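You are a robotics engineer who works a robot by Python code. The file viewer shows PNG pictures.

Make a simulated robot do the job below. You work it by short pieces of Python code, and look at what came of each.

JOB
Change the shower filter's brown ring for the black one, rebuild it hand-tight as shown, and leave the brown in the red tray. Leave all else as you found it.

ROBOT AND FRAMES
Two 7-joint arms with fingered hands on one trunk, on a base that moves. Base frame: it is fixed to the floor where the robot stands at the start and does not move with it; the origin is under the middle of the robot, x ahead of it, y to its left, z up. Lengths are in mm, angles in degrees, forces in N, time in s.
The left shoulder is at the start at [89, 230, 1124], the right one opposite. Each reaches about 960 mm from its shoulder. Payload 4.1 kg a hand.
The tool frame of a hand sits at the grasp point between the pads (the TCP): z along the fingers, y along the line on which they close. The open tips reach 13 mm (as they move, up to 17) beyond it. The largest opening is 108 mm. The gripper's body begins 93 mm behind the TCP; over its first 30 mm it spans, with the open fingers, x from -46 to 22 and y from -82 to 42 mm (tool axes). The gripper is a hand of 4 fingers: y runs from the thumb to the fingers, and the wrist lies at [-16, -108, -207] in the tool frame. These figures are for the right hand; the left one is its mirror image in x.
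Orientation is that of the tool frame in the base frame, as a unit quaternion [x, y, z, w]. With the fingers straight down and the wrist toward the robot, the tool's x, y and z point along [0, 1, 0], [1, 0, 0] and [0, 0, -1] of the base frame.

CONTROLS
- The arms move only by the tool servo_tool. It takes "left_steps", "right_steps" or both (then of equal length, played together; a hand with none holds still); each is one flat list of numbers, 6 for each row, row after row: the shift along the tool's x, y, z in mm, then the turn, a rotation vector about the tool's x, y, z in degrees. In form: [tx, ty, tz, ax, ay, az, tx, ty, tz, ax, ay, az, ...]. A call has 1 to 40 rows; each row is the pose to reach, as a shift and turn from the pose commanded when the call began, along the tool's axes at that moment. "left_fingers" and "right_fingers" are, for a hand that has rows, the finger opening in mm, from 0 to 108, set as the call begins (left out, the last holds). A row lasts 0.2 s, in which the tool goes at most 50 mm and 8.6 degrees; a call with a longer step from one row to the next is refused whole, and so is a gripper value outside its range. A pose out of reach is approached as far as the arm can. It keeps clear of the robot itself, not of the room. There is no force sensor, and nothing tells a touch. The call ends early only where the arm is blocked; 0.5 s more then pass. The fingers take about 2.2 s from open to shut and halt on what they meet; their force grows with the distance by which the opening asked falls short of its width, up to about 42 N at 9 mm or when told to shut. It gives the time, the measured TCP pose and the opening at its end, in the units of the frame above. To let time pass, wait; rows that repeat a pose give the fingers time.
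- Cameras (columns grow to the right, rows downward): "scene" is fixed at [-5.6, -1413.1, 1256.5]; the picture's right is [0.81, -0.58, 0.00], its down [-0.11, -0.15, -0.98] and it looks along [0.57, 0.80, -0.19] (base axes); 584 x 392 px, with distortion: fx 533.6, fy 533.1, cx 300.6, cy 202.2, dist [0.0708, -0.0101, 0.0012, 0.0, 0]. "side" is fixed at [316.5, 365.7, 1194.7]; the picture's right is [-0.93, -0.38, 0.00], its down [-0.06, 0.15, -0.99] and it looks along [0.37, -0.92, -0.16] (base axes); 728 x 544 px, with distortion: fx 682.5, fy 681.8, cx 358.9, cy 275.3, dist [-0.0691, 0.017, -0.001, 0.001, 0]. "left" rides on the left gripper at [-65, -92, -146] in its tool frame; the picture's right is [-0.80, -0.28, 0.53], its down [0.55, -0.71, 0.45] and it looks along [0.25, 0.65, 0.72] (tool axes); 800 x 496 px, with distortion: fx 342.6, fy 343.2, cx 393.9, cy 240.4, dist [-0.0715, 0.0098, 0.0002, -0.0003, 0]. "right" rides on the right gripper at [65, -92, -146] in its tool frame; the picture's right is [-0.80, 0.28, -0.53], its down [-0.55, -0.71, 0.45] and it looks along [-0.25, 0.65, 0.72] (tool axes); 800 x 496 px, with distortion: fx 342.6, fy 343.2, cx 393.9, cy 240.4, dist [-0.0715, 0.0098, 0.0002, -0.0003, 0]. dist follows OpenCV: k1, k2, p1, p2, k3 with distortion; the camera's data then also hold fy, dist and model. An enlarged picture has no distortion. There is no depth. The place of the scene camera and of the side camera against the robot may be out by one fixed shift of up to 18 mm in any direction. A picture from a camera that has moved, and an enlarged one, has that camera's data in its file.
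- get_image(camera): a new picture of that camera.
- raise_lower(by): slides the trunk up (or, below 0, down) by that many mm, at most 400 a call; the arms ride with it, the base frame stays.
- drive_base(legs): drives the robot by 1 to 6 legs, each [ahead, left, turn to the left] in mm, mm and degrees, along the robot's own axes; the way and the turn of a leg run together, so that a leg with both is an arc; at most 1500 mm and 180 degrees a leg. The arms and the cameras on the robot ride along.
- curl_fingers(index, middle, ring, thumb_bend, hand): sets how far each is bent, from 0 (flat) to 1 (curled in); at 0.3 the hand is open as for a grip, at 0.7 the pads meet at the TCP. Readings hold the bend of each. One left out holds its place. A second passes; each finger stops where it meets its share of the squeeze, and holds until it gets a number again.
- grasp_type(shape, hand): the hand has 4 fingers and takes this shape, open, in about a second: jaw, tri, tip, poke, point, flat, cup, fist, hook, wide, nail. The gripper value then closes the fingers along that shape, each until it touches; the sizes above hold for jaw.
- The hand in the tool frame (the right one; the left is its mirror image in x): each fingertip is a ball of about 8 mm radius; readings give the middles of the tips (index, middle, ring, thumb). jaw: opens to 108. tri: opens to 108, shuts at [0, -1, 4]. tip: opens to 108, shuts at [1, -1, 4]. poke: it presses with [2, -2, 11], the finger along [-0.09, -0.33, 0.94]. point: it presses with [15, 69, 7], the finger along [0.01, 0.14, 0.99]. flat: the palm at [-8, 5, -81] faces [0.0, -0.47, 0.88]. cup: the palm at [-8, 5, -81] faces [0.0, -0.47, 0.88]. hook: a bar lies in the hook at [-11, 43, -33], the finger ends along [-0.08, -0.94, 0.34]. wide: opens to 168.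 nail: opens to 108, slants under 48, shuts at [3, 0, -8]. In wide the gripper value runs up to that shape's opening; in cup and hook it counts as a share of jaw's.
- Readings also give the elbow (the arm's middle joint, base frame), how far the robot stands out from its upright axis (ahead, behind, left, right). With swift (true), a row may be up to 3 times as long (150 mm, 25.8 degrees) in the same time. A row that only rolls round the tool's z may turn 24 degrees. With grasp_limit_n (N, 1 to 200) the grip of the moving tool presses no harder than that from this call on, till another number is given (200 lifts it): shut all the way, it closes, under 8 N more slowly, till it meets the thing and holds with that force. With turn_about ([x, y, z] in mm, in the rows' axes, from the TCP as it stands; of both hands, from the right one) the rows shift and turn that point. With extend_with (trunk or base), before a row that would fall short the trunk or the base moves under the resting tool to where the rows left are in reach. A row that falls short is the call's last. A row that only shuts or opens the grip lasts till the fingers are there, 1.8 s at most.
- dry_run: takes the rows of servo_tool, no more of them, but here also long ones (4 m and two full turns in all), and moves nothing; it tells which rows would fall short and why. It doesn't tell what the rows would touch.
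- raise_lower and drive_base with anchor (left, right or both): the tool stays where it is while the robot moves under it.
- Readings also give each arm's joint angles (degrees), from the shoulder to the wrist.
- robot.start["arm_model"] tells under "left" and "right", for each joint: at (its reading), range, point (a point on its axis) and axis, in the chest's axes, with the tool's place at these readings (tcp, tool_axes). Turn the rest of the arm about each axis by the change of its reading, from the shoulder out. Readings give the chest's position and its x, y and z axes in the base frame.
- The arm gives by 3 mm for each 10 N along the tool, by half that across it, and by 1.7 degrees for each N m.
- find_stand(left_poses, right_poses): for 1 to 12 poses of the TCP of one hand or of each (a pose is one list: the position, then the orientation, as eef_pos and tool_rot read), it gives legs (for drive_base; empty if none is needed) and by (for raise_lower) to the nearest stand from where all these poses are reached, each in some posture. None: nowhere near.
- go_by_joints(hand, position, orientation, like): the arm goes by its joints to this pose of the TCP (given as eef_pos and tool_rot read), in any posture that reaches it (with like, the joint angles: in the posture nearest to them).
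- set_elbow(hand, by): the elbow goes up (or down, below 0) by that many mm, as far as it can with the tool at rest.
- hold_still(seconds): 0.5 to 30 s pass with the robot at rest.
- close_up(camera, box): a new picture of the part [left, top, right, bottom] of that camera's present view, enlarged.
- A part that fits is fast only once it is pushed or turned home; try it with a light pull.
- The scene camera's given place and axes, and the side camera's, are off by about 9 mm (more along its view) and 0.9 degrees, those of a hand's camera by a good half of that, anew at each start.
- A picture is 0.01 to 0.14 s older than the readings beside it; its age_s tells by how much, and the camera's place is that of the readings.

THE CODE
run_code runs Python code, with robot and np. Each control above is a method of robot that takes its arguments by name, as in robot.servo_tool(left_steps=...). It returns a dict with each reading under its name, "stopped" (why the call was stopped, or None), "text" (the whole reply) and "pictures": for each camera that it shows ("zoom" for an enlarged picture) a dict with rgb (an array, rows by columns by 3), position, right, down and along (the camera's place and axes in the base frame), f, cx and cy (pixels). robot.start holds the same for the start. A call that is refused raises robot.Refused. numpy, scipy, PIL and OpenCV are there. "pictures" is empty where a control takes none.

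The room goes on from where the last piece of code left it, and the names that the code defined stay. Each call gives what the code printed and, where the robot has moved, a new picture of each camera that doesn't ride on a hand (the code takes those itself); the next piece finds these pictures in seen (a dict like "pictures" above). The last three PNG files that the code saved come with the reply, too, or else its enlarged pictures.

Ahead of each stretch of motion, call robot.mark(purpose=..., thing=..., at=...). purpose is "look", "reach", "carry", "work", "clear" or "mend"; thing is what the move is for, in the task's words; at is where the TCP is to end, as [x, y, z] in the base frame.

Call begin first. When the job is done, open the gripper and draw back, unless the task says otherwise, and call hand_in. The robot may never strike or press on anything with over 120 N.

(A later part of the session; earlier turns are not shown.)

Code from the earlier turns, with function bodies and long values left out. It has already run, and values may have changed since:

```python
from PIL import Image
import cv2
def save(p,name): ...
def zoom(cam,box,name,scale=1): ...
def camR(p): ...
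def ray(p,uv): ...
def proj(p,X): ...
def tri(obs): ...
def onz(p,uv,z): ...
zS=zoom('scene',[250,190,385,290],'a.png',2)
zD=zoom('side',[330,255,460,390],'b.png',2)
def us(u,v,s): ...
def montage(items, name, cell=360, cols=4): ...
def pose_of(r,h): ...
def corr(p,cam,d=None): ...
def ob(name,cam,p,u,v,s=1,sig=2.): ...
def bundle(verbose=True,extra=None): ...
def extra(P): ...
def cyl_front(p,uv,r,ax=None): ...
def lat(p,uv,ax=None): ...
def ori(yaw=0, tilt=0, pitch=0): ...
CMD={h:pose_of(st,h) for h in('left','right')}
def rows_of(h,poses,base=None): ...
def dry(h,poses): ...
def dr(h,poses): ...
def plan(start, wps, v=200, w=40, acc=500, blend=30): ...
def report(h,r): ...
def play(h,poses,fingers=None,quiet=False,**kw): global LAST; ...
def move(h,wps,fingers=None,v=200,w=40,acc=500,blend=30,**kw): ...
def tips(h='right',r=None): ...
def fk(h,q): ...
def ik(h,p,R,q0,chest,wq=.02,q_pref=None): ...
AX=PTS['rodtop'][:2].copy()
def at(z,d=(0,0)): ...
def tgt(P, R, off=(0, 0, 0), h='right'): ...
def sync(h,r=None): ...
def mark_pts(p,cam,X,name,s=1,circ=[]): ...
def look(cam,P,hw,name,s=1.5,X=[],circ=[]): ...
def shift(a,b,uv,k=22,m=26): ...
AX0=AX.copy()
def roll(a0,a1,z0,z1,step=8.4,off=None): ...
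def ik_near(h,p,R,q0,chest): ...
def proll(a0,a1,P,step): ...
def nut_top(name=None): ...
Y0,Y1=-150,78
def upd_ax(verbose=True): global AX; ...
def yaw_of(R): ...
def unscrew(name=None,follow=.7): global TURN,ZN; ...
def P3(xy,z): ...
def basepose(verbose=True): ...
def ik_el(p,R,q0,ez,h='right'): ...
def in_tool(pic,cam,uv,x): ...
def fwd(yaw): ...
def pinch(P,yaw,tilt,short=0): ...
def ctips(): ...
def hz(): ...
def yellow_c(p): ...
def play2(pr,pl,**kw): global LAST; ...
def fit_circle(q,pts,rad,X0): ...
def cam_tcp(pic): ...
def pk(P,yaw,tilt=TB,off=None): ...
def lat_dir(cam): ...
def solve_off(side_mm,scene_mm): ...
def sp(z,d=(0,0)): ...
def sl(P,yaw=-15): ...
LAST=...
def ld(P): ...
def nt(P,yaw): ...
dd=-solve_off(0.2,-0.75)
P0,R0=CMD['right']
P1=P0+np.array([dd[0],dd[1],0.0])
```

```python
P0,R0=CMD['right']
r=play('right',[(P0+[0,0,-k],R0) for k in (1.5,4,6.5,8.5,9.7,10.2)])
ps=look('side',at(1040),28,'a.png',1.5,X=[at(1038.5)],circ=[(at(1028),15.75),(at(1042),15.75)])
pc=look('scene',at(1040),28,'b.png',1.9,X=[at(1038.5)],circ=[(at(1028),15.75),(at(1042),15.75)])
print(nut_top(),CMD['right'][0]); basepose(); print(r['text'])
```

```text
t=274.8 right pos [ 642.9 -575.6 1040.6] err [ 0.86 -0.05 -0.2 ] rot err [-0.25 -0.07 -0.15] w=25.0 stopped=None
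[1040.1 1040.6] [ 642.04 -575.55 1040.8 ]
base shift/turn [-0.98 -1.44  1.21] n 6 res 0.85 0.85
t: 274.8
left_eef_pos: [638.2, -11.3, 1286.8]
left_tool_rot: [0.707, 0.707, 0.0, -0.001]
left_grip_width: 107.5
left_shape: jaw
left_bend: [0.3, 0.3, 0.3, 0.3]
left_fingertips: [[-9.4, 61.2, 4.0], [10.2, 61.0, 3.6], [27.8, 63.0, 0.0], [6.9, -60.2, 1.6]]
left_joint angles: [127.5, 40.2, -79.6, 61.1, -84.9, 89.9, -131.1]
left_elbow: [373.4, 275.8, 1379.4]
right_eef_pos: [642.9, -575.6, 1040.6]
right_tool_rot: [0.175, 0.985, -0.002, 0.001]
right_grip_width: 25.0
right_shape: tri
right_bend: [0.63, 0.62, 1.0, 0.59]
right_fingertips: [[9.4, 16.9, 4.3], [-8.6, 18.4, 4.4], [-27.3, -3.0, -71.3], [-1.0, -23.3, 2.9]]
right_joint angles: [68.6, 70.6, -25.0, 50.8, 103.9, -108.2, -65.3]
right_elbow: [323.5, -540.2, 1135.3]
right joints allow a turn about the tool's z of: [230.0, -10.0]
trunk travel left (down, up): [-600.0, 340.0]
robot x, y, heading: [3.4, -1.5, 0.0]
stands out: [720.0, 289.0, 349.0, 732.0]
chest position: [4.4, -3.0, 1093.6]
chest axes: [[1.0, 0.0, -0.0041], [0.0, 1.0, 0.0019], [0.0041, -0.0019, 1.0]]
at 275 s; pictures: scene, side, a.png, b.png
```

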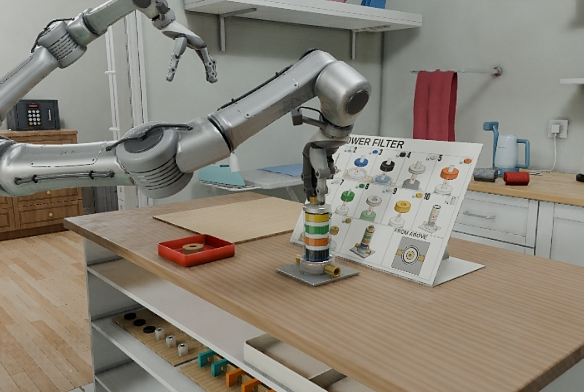

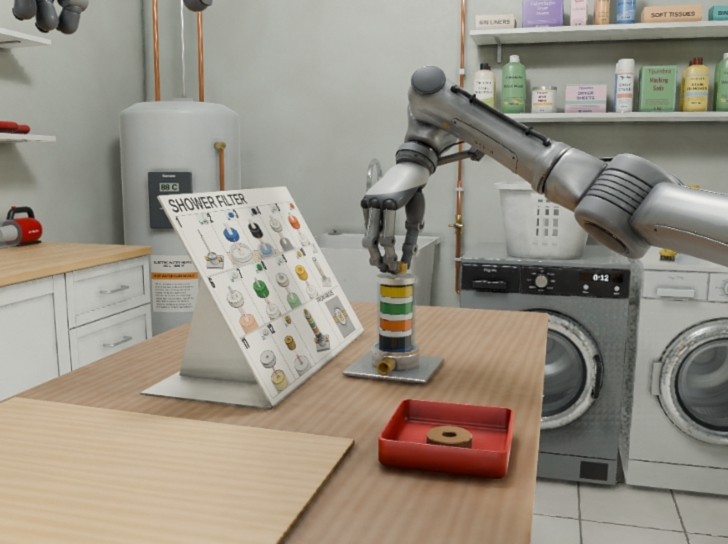

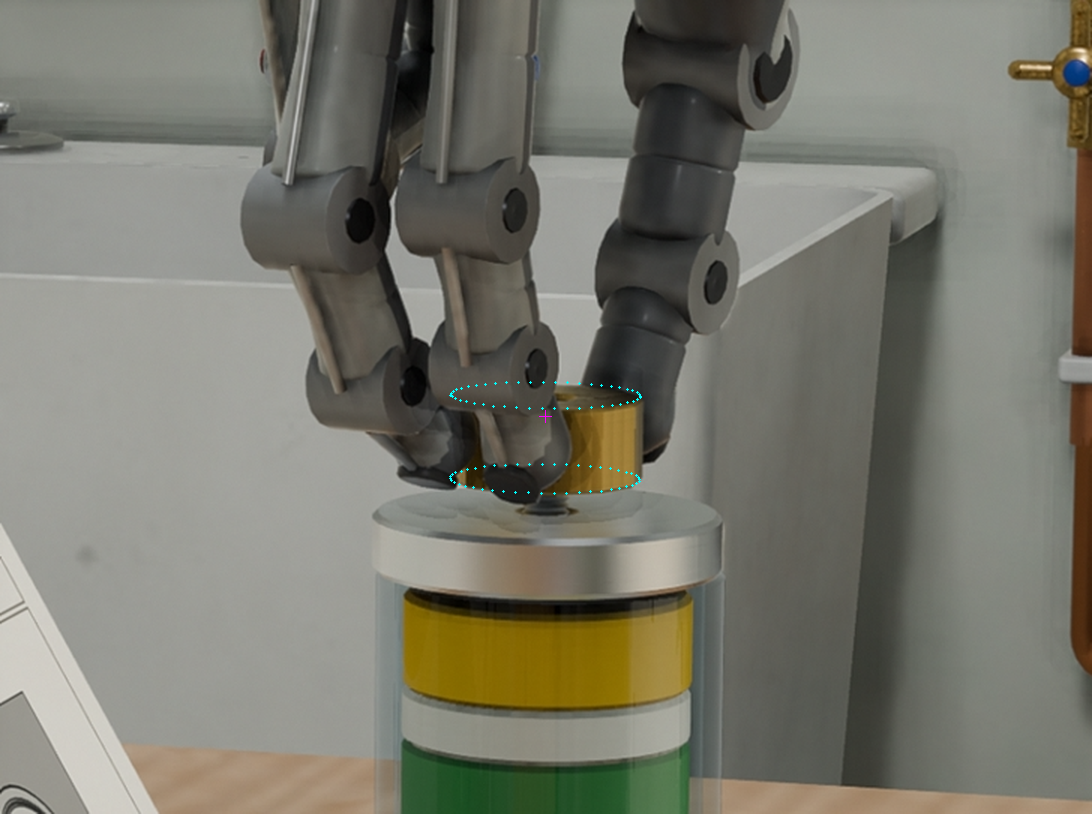

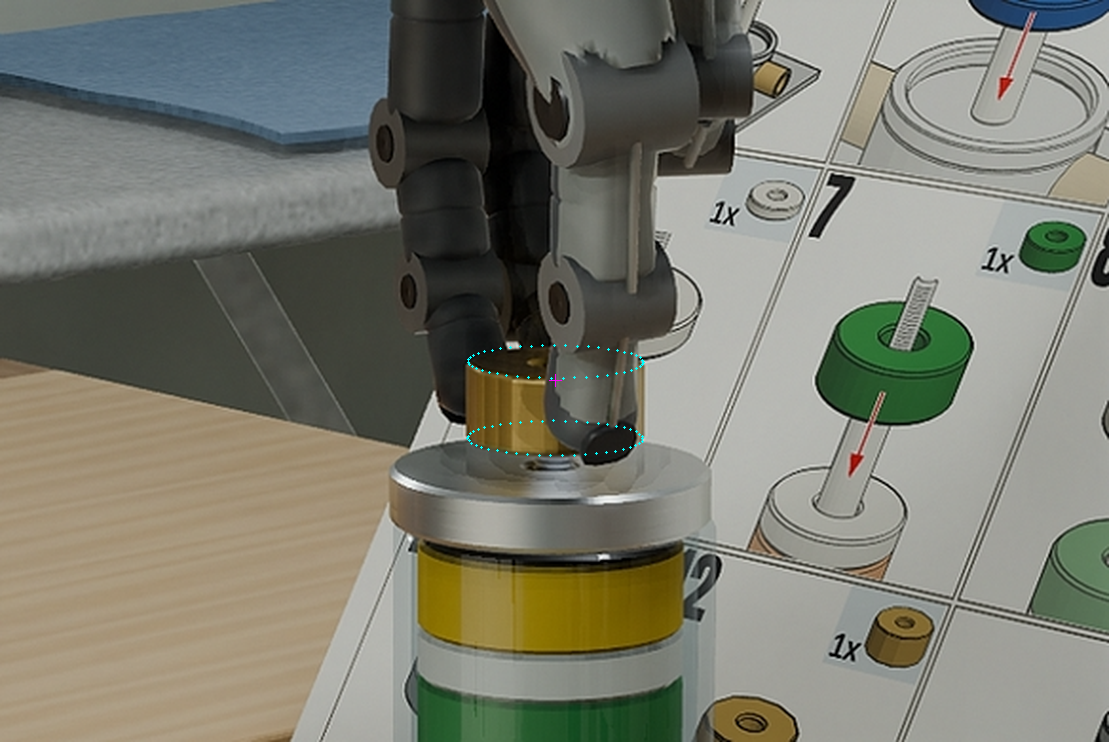

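```python
P0,R0=CMD['right']
off0=R0.inv().apply(at(P0[2])-P0); print(off0)
a0,a1=70,-150
step=8.4; ramp=[step*.35,step*.75]; n=int(np.ceil((abs(a1-a0)-2*sum(ramp))/step)); s=np.array(ramp+[step]*n+ramp[::-1]); t=np.cumsum(s)/s.sum()
off1=np.array([-1.0,-0.8,0])
poses=[tgt(at(P0[2]-0.9*k),ori(a0+(a1-a0)*k),off0+(off1-off0)*min(1,2*k)) for k in t]
print(len(poses),poses[0][0],poses[-1][0],dr('right',poses))
robot.mark(purpose='work',thing='brass nut',at=[float(x) for x in poses[-1][0]])
r=play('right',poses)
ps=look('side',at(1035),28,'a.png',1.5,X=[at(1038.5)],circ=[(at(1027.2),15.75),(at(1041.2),15.75)])
pc=look('scene',at(1035),28,'b.png',1.9,X=[at(1038.5)],circ=[(at(1027.2),15.75),(at(1041.2),15.75)])
print(nut_top()); basepose(); print(r['right_fingertips'])
```

```text
[-1.73 -0.33  0.  ]
28 [ 642.11 -575.47 1040.79] [ 643.36 -577.72 1039.9 ] row 23, 24, 25, 26, 27, 28 (row 23: joint 6 at its end (1 is at the shoulder); short by 2.0 mm and 160.0 degrees; another posture of the arm reaches the last pose; with extend_with the robot looks for a place from which the rows are in reach)
t=280.9 right pos [ 643.  -578.5 1042. ] err [-0.36 -0.78  2.1 ] rot err [ 0.27  0.24 -0.1 ] w=24.4 stopped=None
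[1040.8 1040.8]
base shift/turn [-0.99 -1.39  1.24] n 6 res 0.95 0.95
[[9.0, 17.4, 5.8], [-9.2, 19.2, 4.5], [-27.3, -3.0, -71.3], [-1.1, -21.8, 3.7]]
at 281 s; pictures: scene, side, a.png, b.png
```

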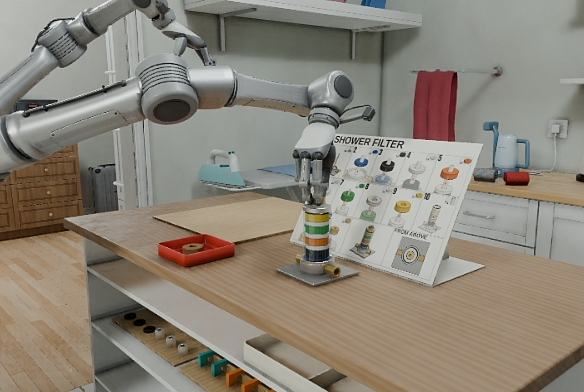

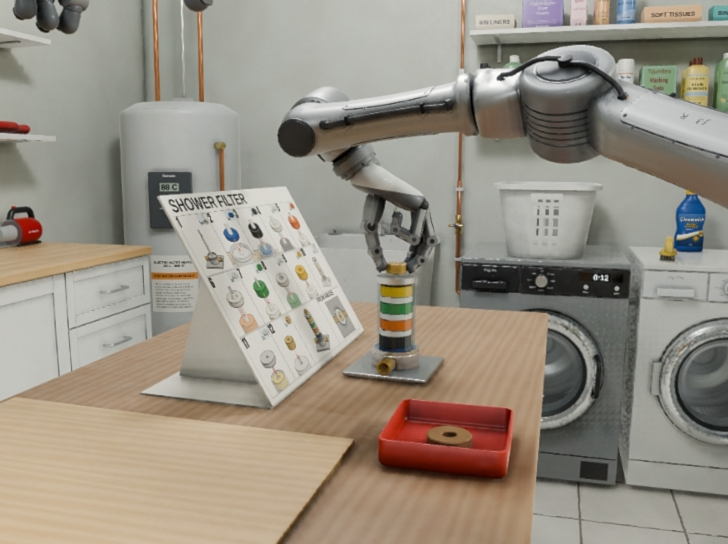

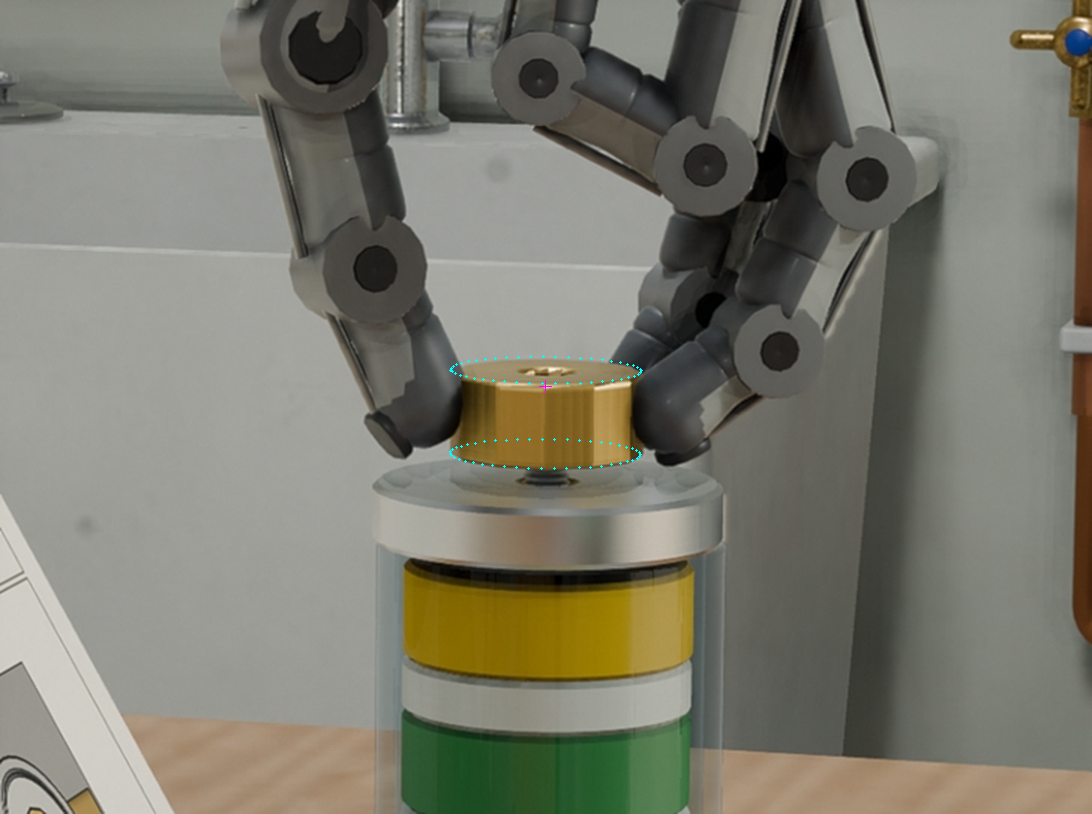

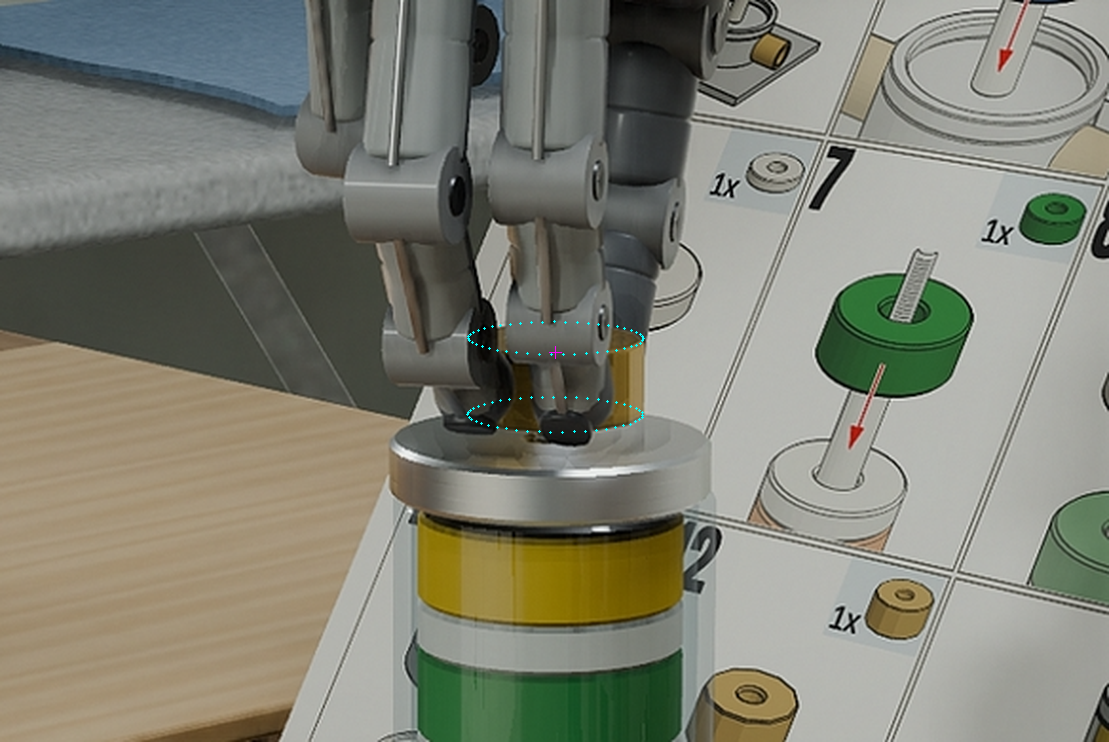

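```python
def nut_edge(p=None,name=None):
    # height of the nut's front top and bottom edges, in the side view
    if p is None: p=look('side',at(1035),45,name,1.2)
    q=corr(p,'side'); im=cv2.GaussianBlur(p['rgb'].astype(np.float32),(0,0),.6); b=(im[...,0]-im[...,2])/(im.sum(2)/3+20)
    zs=np.arange(1050,1016,-.05); d=q['position'][:2]-AX; d/=np.linalg.norm(d); s=np.array([d[1],-d[0]]); out=[]
    for l in (-6,-3,0,3,6):
        xy=AX+s*l-d*np.sqrt(15.5**2-l*l); U=proj(q,np.c_[np.tile(xy,(len(zs),1)),zs]).astype(np.float32)
        v=cv2.remap(b,U[:,0][None],U[:,1][None],cv2.INTER_LINEAR)[0]; k=np.where(v>.25)[0]
        xy=AX+s*l+d*np.sqrt(15.5**2-l*l); U=proj(q,np.c_[np.tile(xy,(len(zs),1)),zs]).astype(np.float32)
        v2=cv2.remap(b,U[:,0][None],U[:,1][None],cv2.INTER_LINEAR)[0]; k2=np.where(v2>.55)[0]
        out.append((zs[k[0]] if len(k) else np.nan, zs[k2[-1]] if len(k2) else np.nan))
    return np.nanmedian(np.array(out),0).round(2)
print('now',nut_edge()); print('start',nut_edge(zD))
TIN=220; ZT=1040.9
def screw(name=None,grip=14,fing=15):
    global TIN,ZT
    play('right',[CMD['right']],fingers=44,quiet=True)
    b=upd_ax(False)
    P=at(max(ZT+.6,1037.3)); a0=yaw_of(CMD['right'][1])
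    play('right',[(P,ori(a0+4))]+proll(a0+4,Y1,P,22),quiet=True)
    play('right',[(P,ori(Y1))],fingers=fing,grasp_limit_n=grip,quiet=True)
    P2=P-[0,0,1.2]
    r=play('right',[((P+P2)/2,ori(Y1-3)),(P2,ori(Y1-10))]+proll(Y1-10+4.8,Y0,P2,16)[1:],quiet=True)
    TIN+=Y1-Y0; ZT-=(Y1-Y0)/360*1.25
    e=nut_edge(name=name); b=basepose(False)
    print('t',r['t'],'base',b,'turn',TIN,'expected top',round(ZT,2),'edges',e,'err',np.array(r['right_eef_pos'])-CMD['right'][0],r['right_grip_width'])
    return e,b
print(yaw_of(CMD['right'][1]))
robot.mark(purpose='work',thing='brass nut',at=[float(x) for x in at(1040.3)])
screw('a.png')
```

```text
now [1040.55 1027.25]
start [1035.75 1022.4 ]
-150.00000000000006
t 292.8 base [-0.98 -1.39  1.23] turn 448 expected top 1040.11 edges [1039.7 1026.4] err [-0.63  1.9   1.2 ] 26.6
at 293 s; pictures: scene, side, a.png
```

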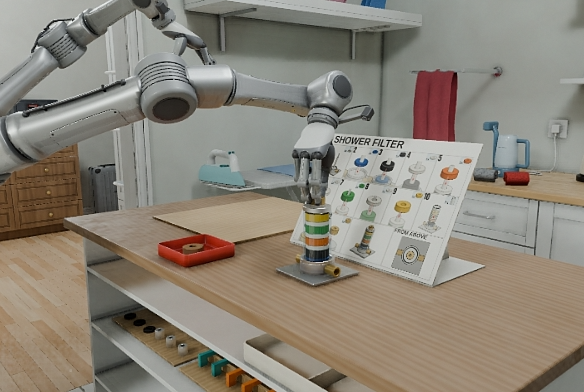

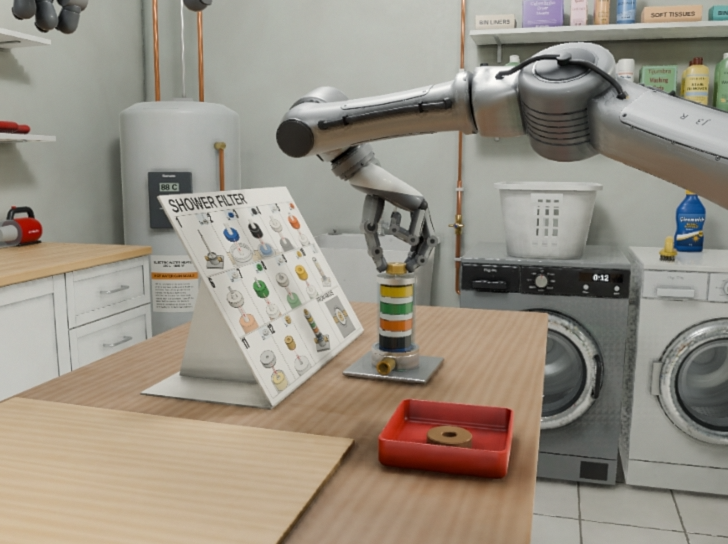

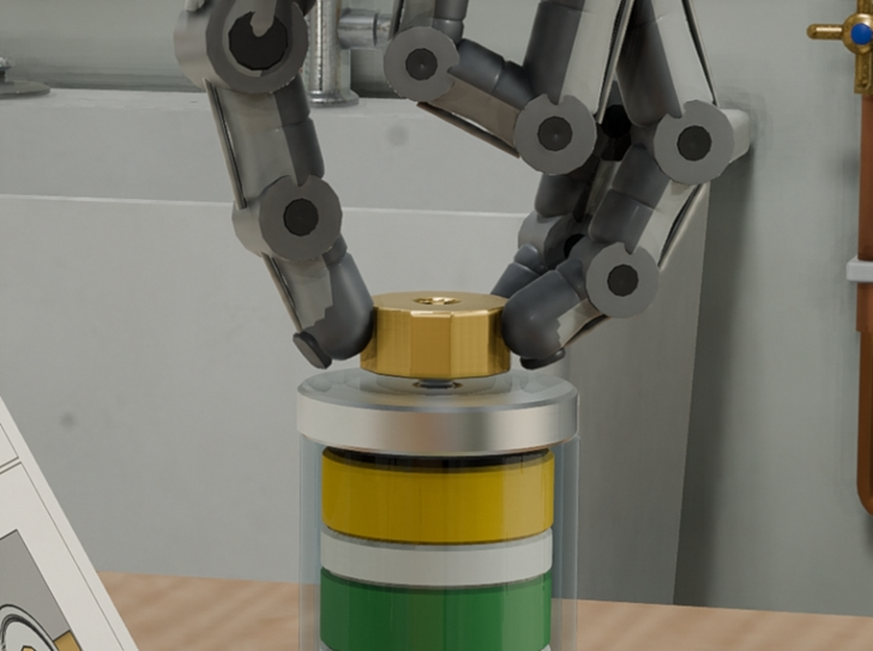

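```python
prev=1039.7
for i in range(4):
    robot.mark(purpose='work',thing='brass nut',at=[float(x) for x in at(max(ZT+.6,1037.3)-1.2)])
    e,b=screw('a.png')
    if b is None or abs(b[2]-1.2)>2 or np.hypot(b[0]+1,b[1]+1.4)>2 or prev-e[0]<.5: print('check'); break
    prev=e[0]
```

```text
t 304.0 base [-0.99 -1.37  1.23] turn 676 expected top 1039.32 edges [1038.95 1025.55] err [-1.73  0.58 -1.51] 22.7
t 316.5 base [-0.98 -1.36  1.22] turn 904 expected top 1038.52 edges [1038.1 1024.8] err [-2.33  0.67  0.58] 22.2
t 327.6 base [-0.99 -1.36  1.23] turn 1132 expected top 1037.73 edges [1037.35 1023.85] err [ 0.27  0.17 -0.42] 22.9
t 339.2 base [-0.99 -1.36  1.21] turn 1360 expected top 1036.94 edges [1034.7  1023.15] err [-0.33  0.77 -0.03] 24.5
at 339 s; pictures: scene, side, a.png
```

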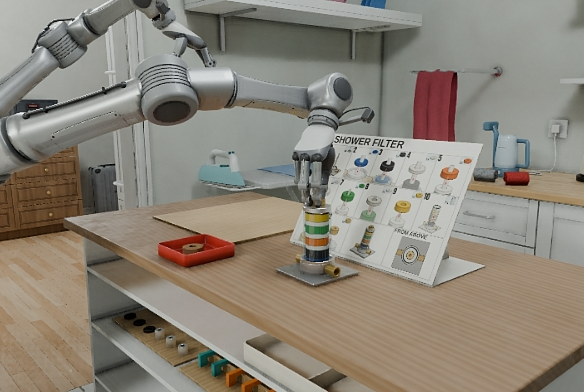

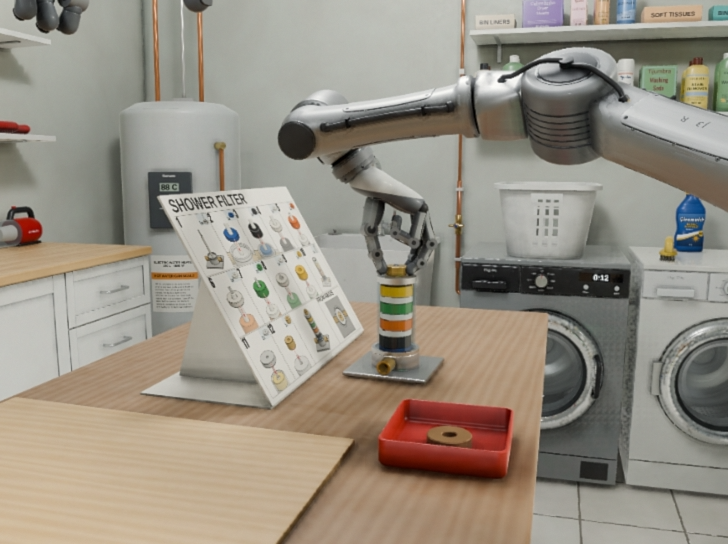

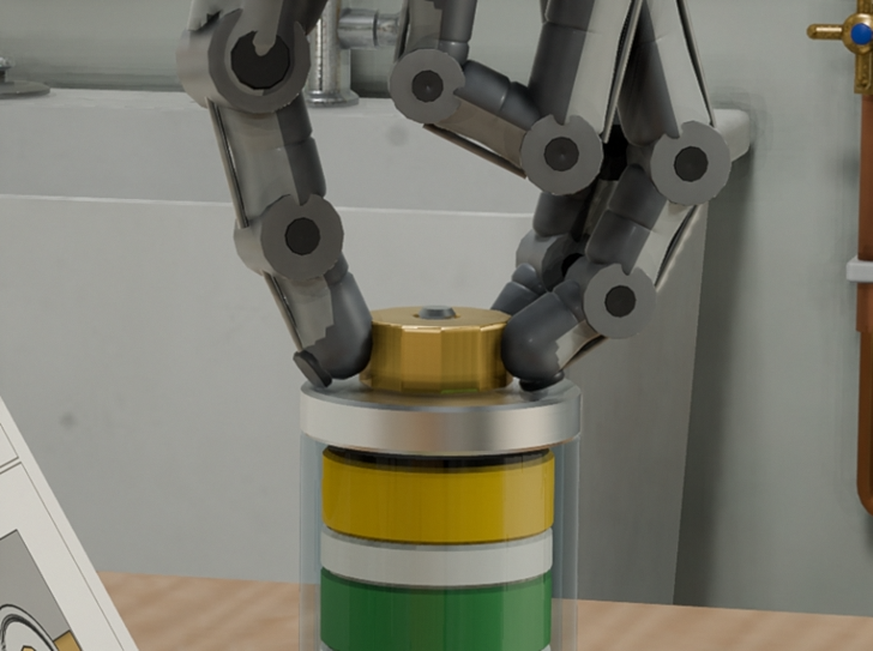

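```python
b=robot.close_up(camera='side',box=[330,255,460,390])['pictures']['zoom']
print(zD['rgb'].shape,b['rgb'].shape)
A=zD['rgb']; B=b['rgb']; H,W=A.shape[:2]
u,v=proj(corr(zD,'side'),at(1025))[0]; print(u,v)
sl=(slice(max(0,int(v-90)),int(v+110)),slice(int(u-150),int(u+150)))
im=np.concatenate([A[sl],B[sl]],1); Image.fromarray(im).resize((im.shape[1]*2,im.shape[0]*2),Image.LANCZOS).save('a.png')
look('scene',at(1030),28,'b.png',1.9)
print(LAST['right_fingertips'],CMD['right'][0],LAST['right_eef_pos'])
```

```text
(543, 728, 3) (543, 728, 3)
367.88975793383406 74.10778913622276
[[9.8, 19.1, 4.2], [-9.0, 18.6, 3.7], [-27.6, -4.0, -71.3], [-1.3, -21.2, 3.3]] [ 643.43 -576.47 1037.13] [643.1, -575.7, 1037.1]
at 339 s; pictures: a.png, b.png
```

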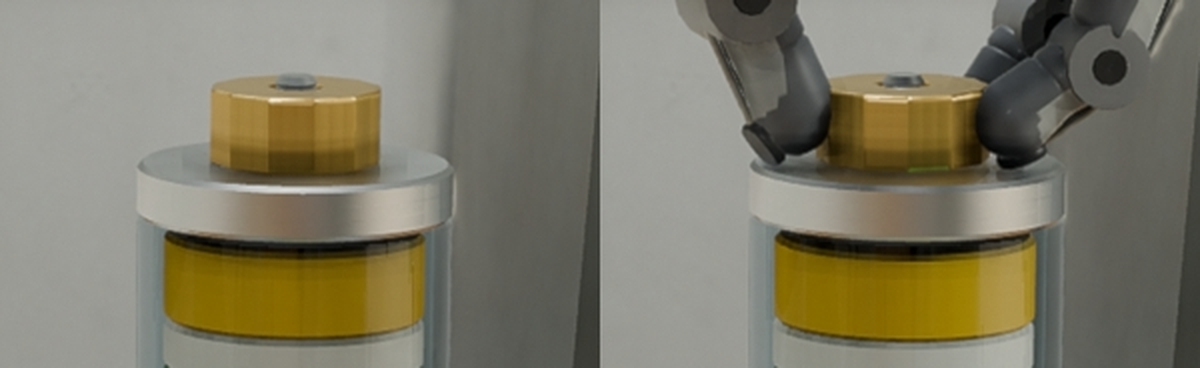

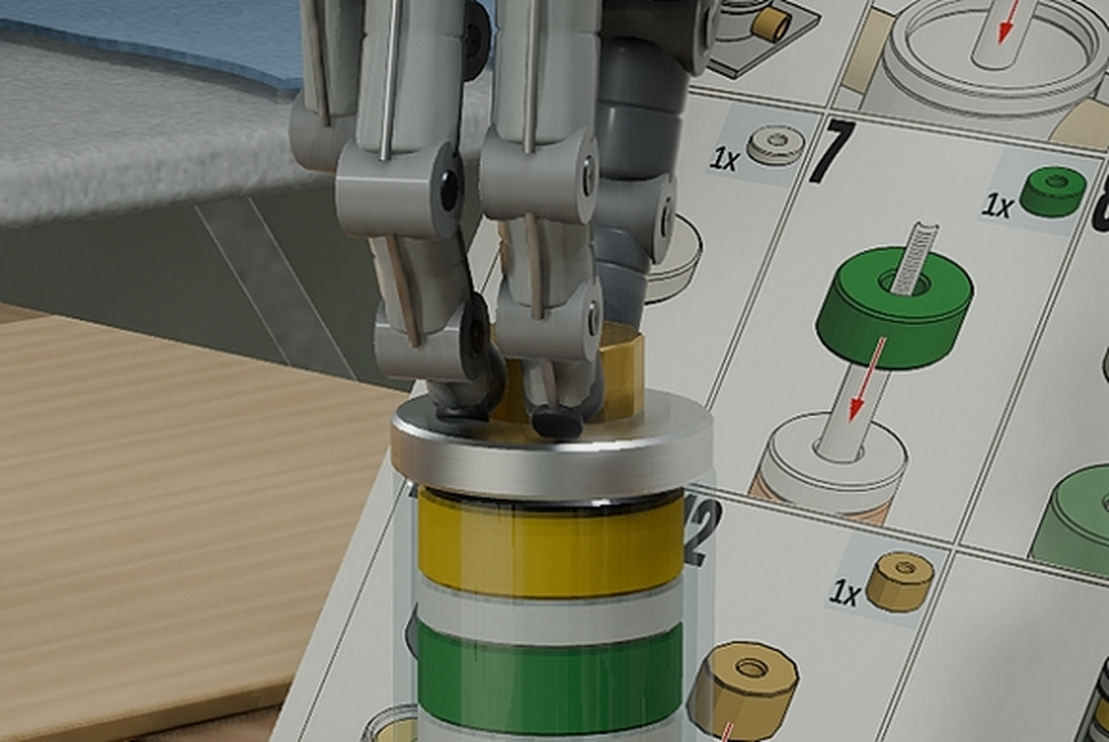

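```python
robot.mark(purpose='work',thing='brass nut',at=[float(x) for x in at(1036.3)])
play('right',[CMD['right']],fingers=44,quiet=True)
upd_ax()
P=at(1038.8); a0=yaw_of(CMD['right'][1])
play('right',[((CMD['right'][0]+P)/2,ori(a0+1.5)),(P,ori(a0+6))]+proll(a0+6-6,Y1,P,22)[1:],quiet=True)
r=play('right',[(P,ori(Y1))],fingers=12,grasp_limit_n=26)
print(r['right_fingertips'])
P2=at(1036.3)
r=play('right',[((P+P2)/2,ori(Y1-3)),(P2,ori(Y1-10))]+proll(Y1-10+4.8,-100,P2,16)[1:])
TIN+=178
print(r['right_fingertips'],nut_edge()); basepose()
look('side',at(1030),28,'a.png',1.5); look('scene',at(1030),28,'b.png',1.9);
```

```text
base shift/turn [-0.99 -1.37  1.21] n 6 res 1.0 1.0
t=346.8 right pos [ 644.7 -576.5 1038.4] err [ 1.27 -0.03 -0.4 ] rot err [ 0.01  0.11 -0.17] w=25.5 stopped=None
[[9.4, 18.8, 4.0], [-9.3, 17.9, 3.2], [-26.6, -7.0, -64.8], [-0.7, -19.8, 2.6]]
t=350.3 right pos [ 643.4 -575.7 1036.7] err [-0.03  0.77  0.4 ] rot err [-0.12 -0.1   0.71] w=23.4 stopped=None
[[9.4, 17.5, 3.3], [-10.6, 18.8, 3.9], [-27.2, -3.8, -70.6], [-0.3, -19.1, 2.0]] [1033.05 1021.15]
base shift/turn [-1.01 -1.37  1.22] n 6 res 0.95 0.95
at 350 s; pictures: scene, side, a.png, b.png
```

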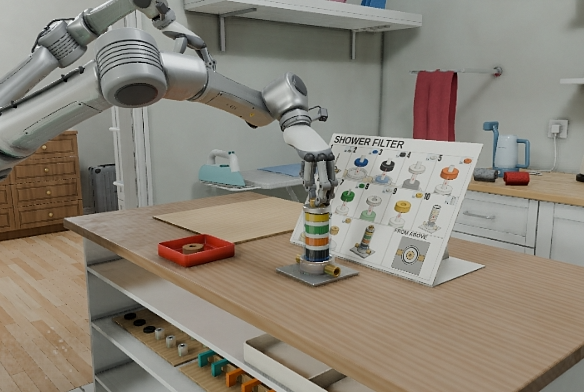

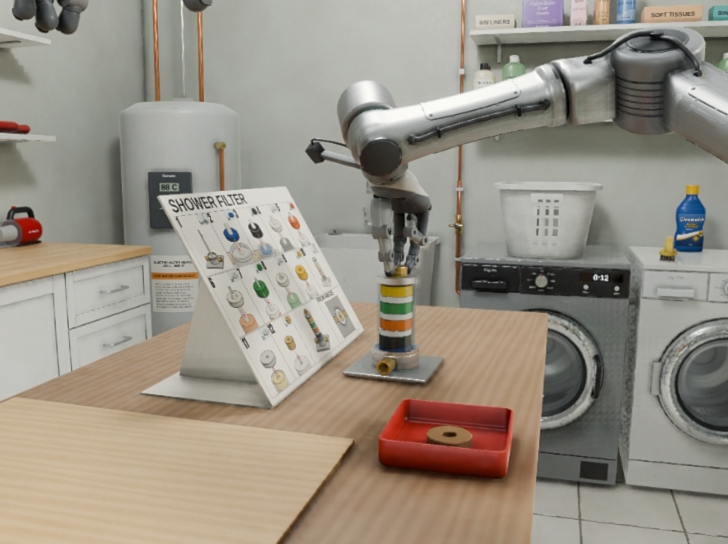

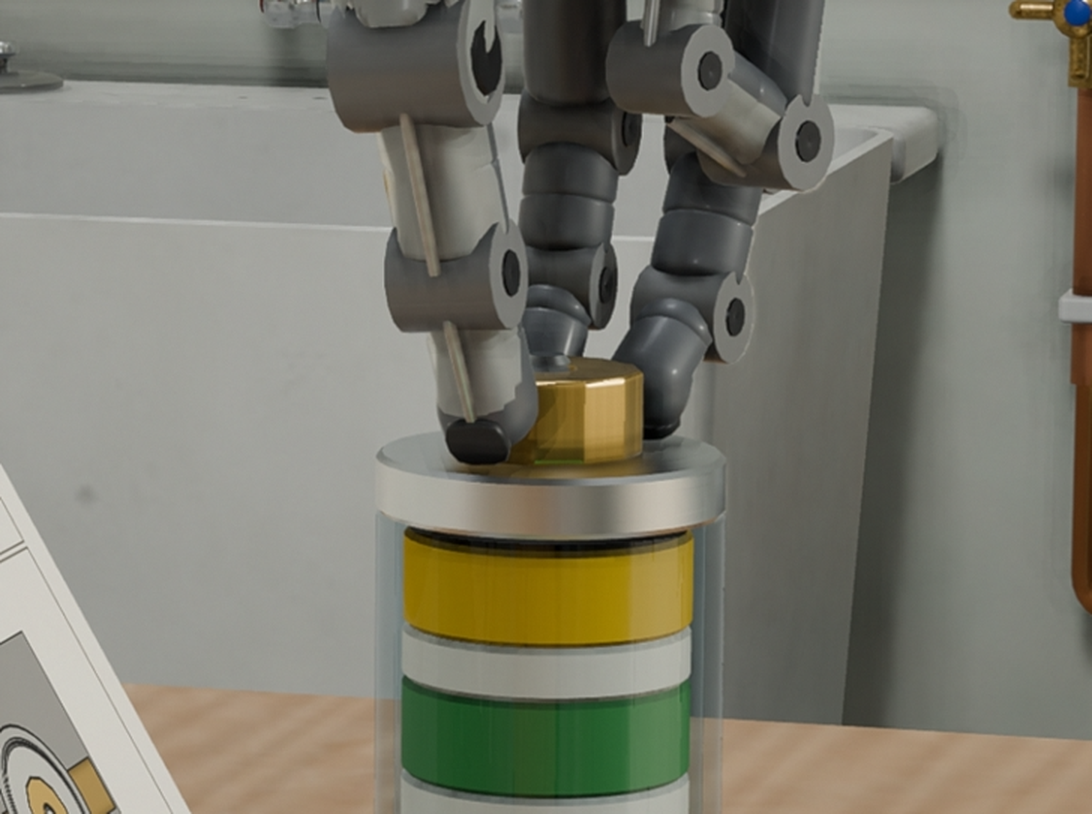

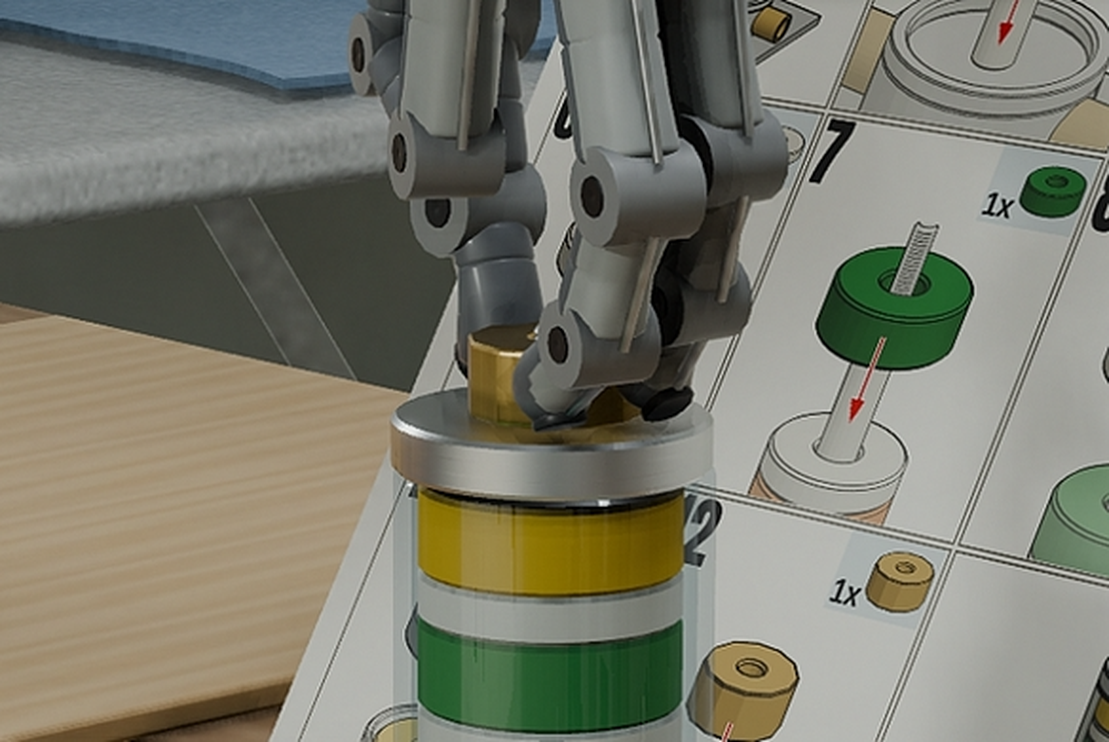

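```python
def crop_nut():
    p=look('side',at(1028),20,None); q=corr(p,'side'); u,v=proj(q,at(1020))[0]
    return p['rgb'][int(v-100):int(v+90),int(u-135):int(u+135)]
ims=[crop_nut()]
for a in (-117,-134,-150):
    a0=yaw_of(CMD['right'][1])
    r=play('right',[(P2,ori((a0+a)/2)),(P2,ori(a))])
    TIN+=a0-a
    b=basepose(); print(a,r['right_fingertips'],nut_edge()); ims.append(crop_nut())
    if abs(b[2]-1.2)>1.5: break
while len(ims)<4: ims.append(ims[-1]*0)
im=np.concatenate([np.concatenate(ims[:2],1),np.concatenate(ims[2:],1)],0); Image.fromarray(im).resize((im.shape[1]*2,im.shape[0]*2),Image.LANCZOS).save('a.png')
```

```text
t=351.2 right pos [ 644.8 -576.5 1036.9] err [ 1.37 -0.03  0.6 ] rot err [-0.08 -0.33  0.65] w=23.4 stopped=None
base shift/turn [-1.17 -1.52  0.97] n 6 res 1.12 1.12
-117 [[10.0, 18.0, 3.3], [-10.1, 20.2, 3.9], [-27.2, -3.8, -70.6], [-0.5, -20.1, 1.9]] [1033.3  1022.35]
t=352.2 right pos [ 643.8 -578.1 1036.1] err [ 0.37 -1.63 -0.2 ] rot err [-0.21  0.09  0.1 ] w=21.5 stopped=None
base shift/turn [-4.34 -3.6  -1.81] n 5 res 1.03 1.03
-134 [[10.8, 14.4, 3.0], [-9.1, 20.9, 4.7], [-27.2, -3.8, -70.6], [-0.5, -15.6, 2.3]] [1035.25 1022.6 ]
at 352 s; pictures: scene, side, a.png
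```

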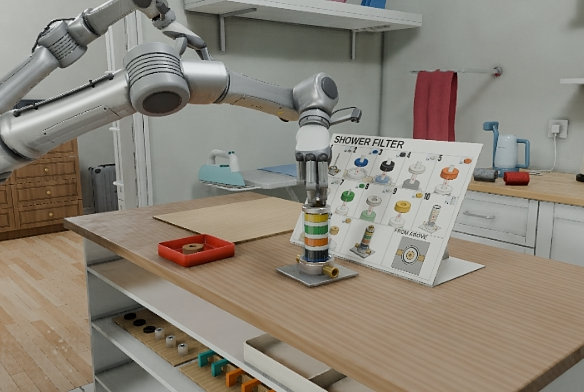

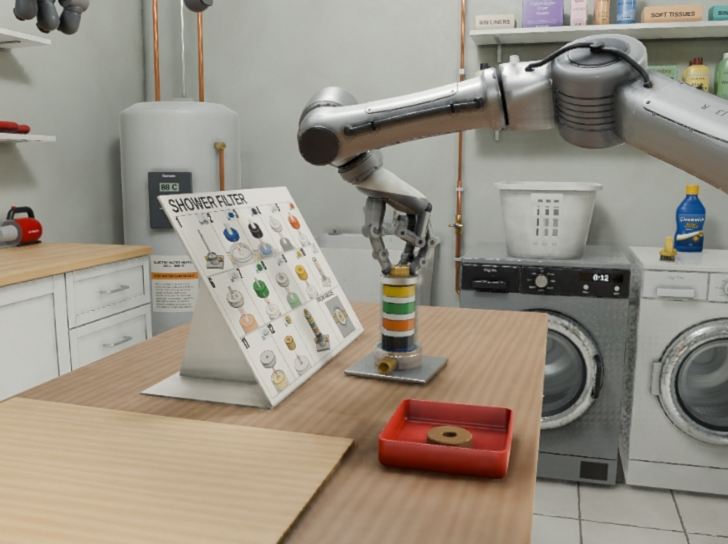

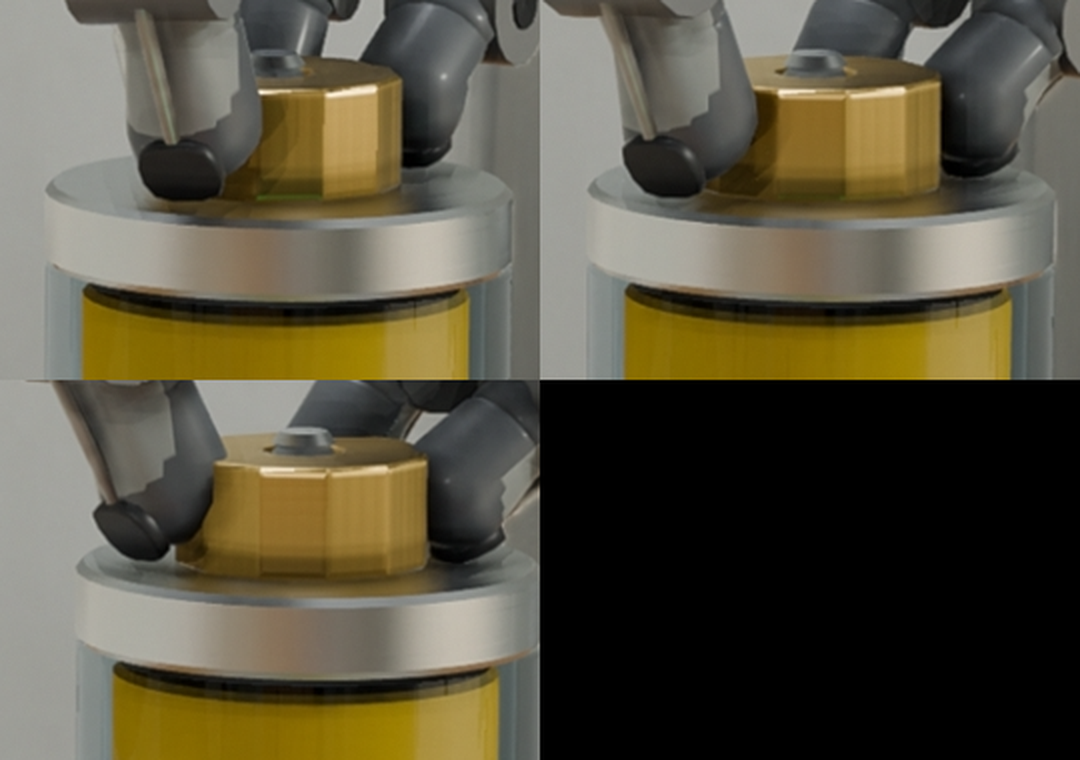

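```python
b=upd_ax()
def rect(p,cam,ax,s=16,hw=34,z0=1000,z1=1044):
    q=corr(p,cam); d=q['position'][:2]-ax; d/=np.linalg.norm(d); sd=np.array([d[1],-d[0]])
    if np.dot(np.append(sd,0),q['right'])<0: sd=-sd
    L,Z=np.meshgrid(np.arange(-hw,hw,1/s),np.arange(z1,z0,-1/s)); X=np.c_[ax[0]+sd[0]*L.ravel(),ax[1]+sd[1]*L.ravel(),Z.ravel()]
    U=proj(q,X).astype(np.float32); return cv2.remap(p['rgb'],U[:,0].reshape(L.shape),U[:,1].reshape(L.shape),cv2.INTER_CUBIC)
zn=robot.close_up(camera='side',box=[330,255,460,390])['pictures']['zoom']
A=rect(zD,'side',AX0); B=rect(zn,'side',AX)
Image.fromarray(np.concatenate([A[:,144:-144],B[:,144:-144]],1)).save('a.png')
for nm,I in(('start',A),('now',B)):
    g=I.astype(float); br=(g[...,0]-g[...,2])/(g.sum(2)/3+20); lum=g.mean(2)
    c=34*16
    col=lum[:,c-40:c+40].mean(1); zs=np.arange(1044,1000,-1/16)
    gr=np.gradient(cv2.GaussianBlur(col[:,None],(0,0),2).ravel())
    from scipy.signal import find_peaks
    k,_=find_peaks(np.abs(gr),height=.9); print(nm,[(round(zs[i],2),round(gr[i],1)) for i in k])
zoom('scene',[335,200,450,280],'b.png',1.8)
```

```text
base shift/turn [-4.33 -3.61 -1.82] n 5 res 1.05 1.05
start [(np.float64(1039.19), np.float64(-2.4)), (np.float64(1038.5), np.float64(-1.9)), (np.float64(1037.0), np.float64(-6.4)), (np.float64(1036.12), np.float64(6.3)), (np.float64(1035.38), np.float64(-1.1)), (np.float64(1034.75), np.float64(6.9)), (np.float64(1033.88), np.float64(-5.2)), (np.float64(1033.31), np.float64(-4.5)), (np.float64(1024.81), np.float64(-1.8)), (np.float64(1019.62), np.float64(2.3)), (np.float64(1018.19), np.float64(11.6)), (np.float64(1016.88), np.float64(-10.8)), (np.float64(1007.69), np.float64(-7.2)), (np.float64(1006.62), np.float64(-2.5)), (np.float64(1005.75), np.float64(2.1)), (np.float64(1004.44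), np.float64(3.9))]
now [(np.float64(1040.19), np.float64(-1.3)), (np.float64(1039.5), np.float64(6.3)), (np.float64(1038.62), np.float64(-5.8)), (np.float64(1037.19), np.float64(-2.6)), (np.float64(1036.56), np.float64(3.4)), (np.float64(1036.06), np.float64(1.8)), (np.float64(1035.38), np.float64(-1.0)), (np.float64(1034.56), np.float64(6.8)), (np.float64(1034.06), np.float64(-1.8)), (np.float64(1033.75), np.float64(3.1)), (np.float64(1033.19), np.float64(-8.2)), (np.float64(1024.62), np.float64(-1.7)), (np.float64(1021.19), np.float64(-2.1)), (np.float64(1020.5), np.float64(1.2)), (np.float64(1019.31), np.float64(1.9)), (np.float64(1018.0), np.float64(3.6)), (np.float64(1016.62), np.float64(-1.7)), (np.float64(1008.38), np.float64(1.8)), (np.float64(1007.56), np.float64(-8.6)), (np.float64(1006.75), np.float64(-2.0)), (np.float64(1005.75), np.float64(2.7)), (np.float64(1004.5), np.float64(3.8)), (np.float64(1002.62), np.float64(0.9))]
at 352 s; pictures: a.png, b.png
```

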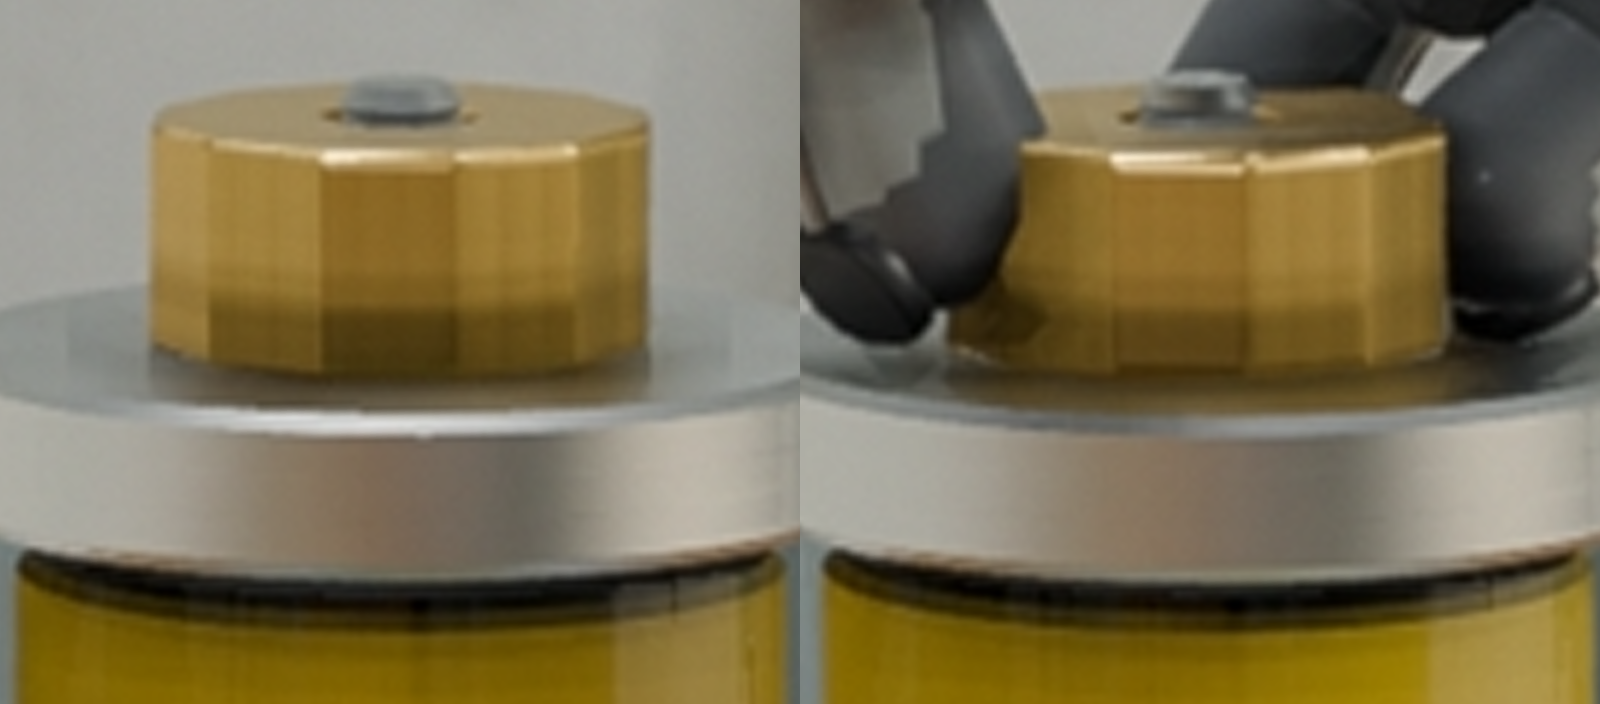

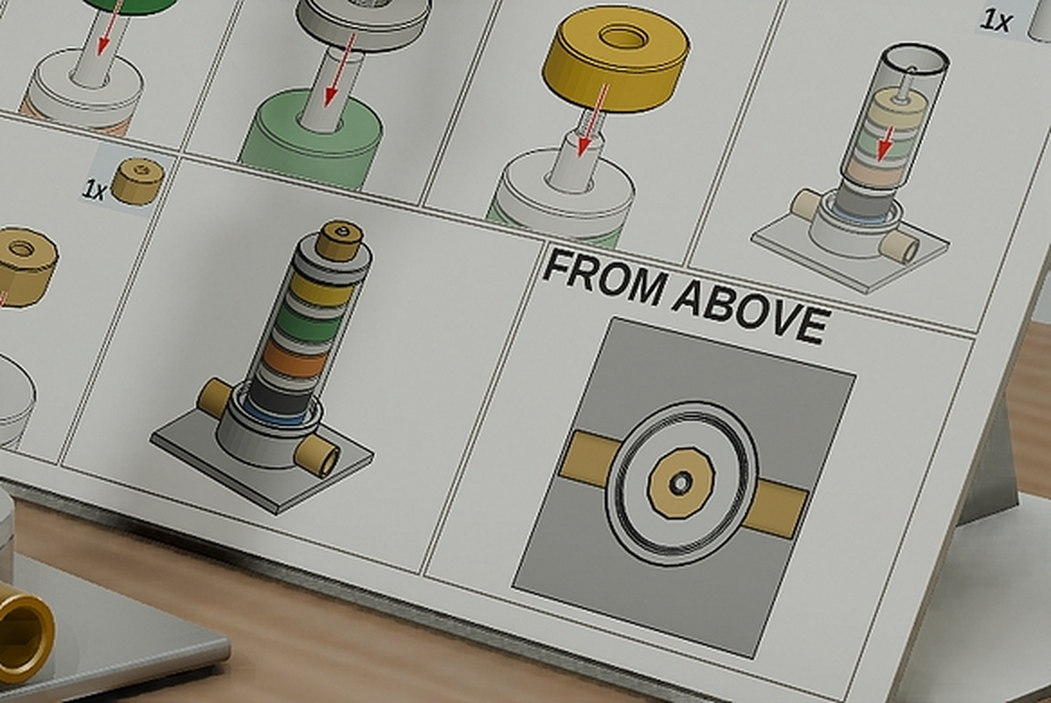

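```python
P0,R0=CMD['right']
wps=[(P0+[0,0,30],R0),(np.array([570,-520,1150.]),ori(-110))]
poses=plan(CMD['right'],wps,150,30,400,25); print(len(poses),dr('right',poses))
robot.mark(purpose='clear',thing='brass nut',at=[570,-520,1150])
play('right',[CMD['right']],fingers=46)
upd_ax()
r=play('right',poses,fingers=70)
b=upd_ax()
zn=robot.close_up(camera='side',box=[330,255,460,390])['pictures']['zoom']
A=rect(zD,'side',AX0); B=rect(zn,'side',AX)
Image.fromarray(np.concatenate([A[:,144:-144],B[:,144:-144]],1)).save('a.png')
Image.fromarray(np.concatenate([zD['rgb'][:,170:570],zn['rgb'][:,170:570]],1)).resize((1200,815),Image.LANCZOS).save('b.png')
zs2=robot.close_up(camera='scene',box=[250,190,385,290])['pictures']['zoom']
Image.fromarray(np.concatenate([zS['rgb'],zs2['rgb']],1)).save('c.png')
print(nut_top(),nut_edge(zn),nut_edge(zD))
```

```text
8 ok
t=354.6 right pos [ 644.1 -577.9 1036.2] err [ 0.67 -1.43 -0.1 ] rot err [-0.06  0.15 -0.05] w=46.8 stopped=None
base shift/turn [-4.31 -3.84 -1.88] n 6 res 1.28 1.28
t=356.6 right pos [ 571.2 -519.9 1149.8] err [ 1.2  0.1 -0.2] rot err [-0.27 -0.19  0.08] w=68.3 stopped=None
base shift/turn [-4.32 -3.68 -1.9 ] n 6 res 0.61 0.61
[1036.  1035.9] [1033.1 1022.5] [1035.4 1022.3]
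at 357 s; pictures: scene, side, a.png, b.png, c.png
```

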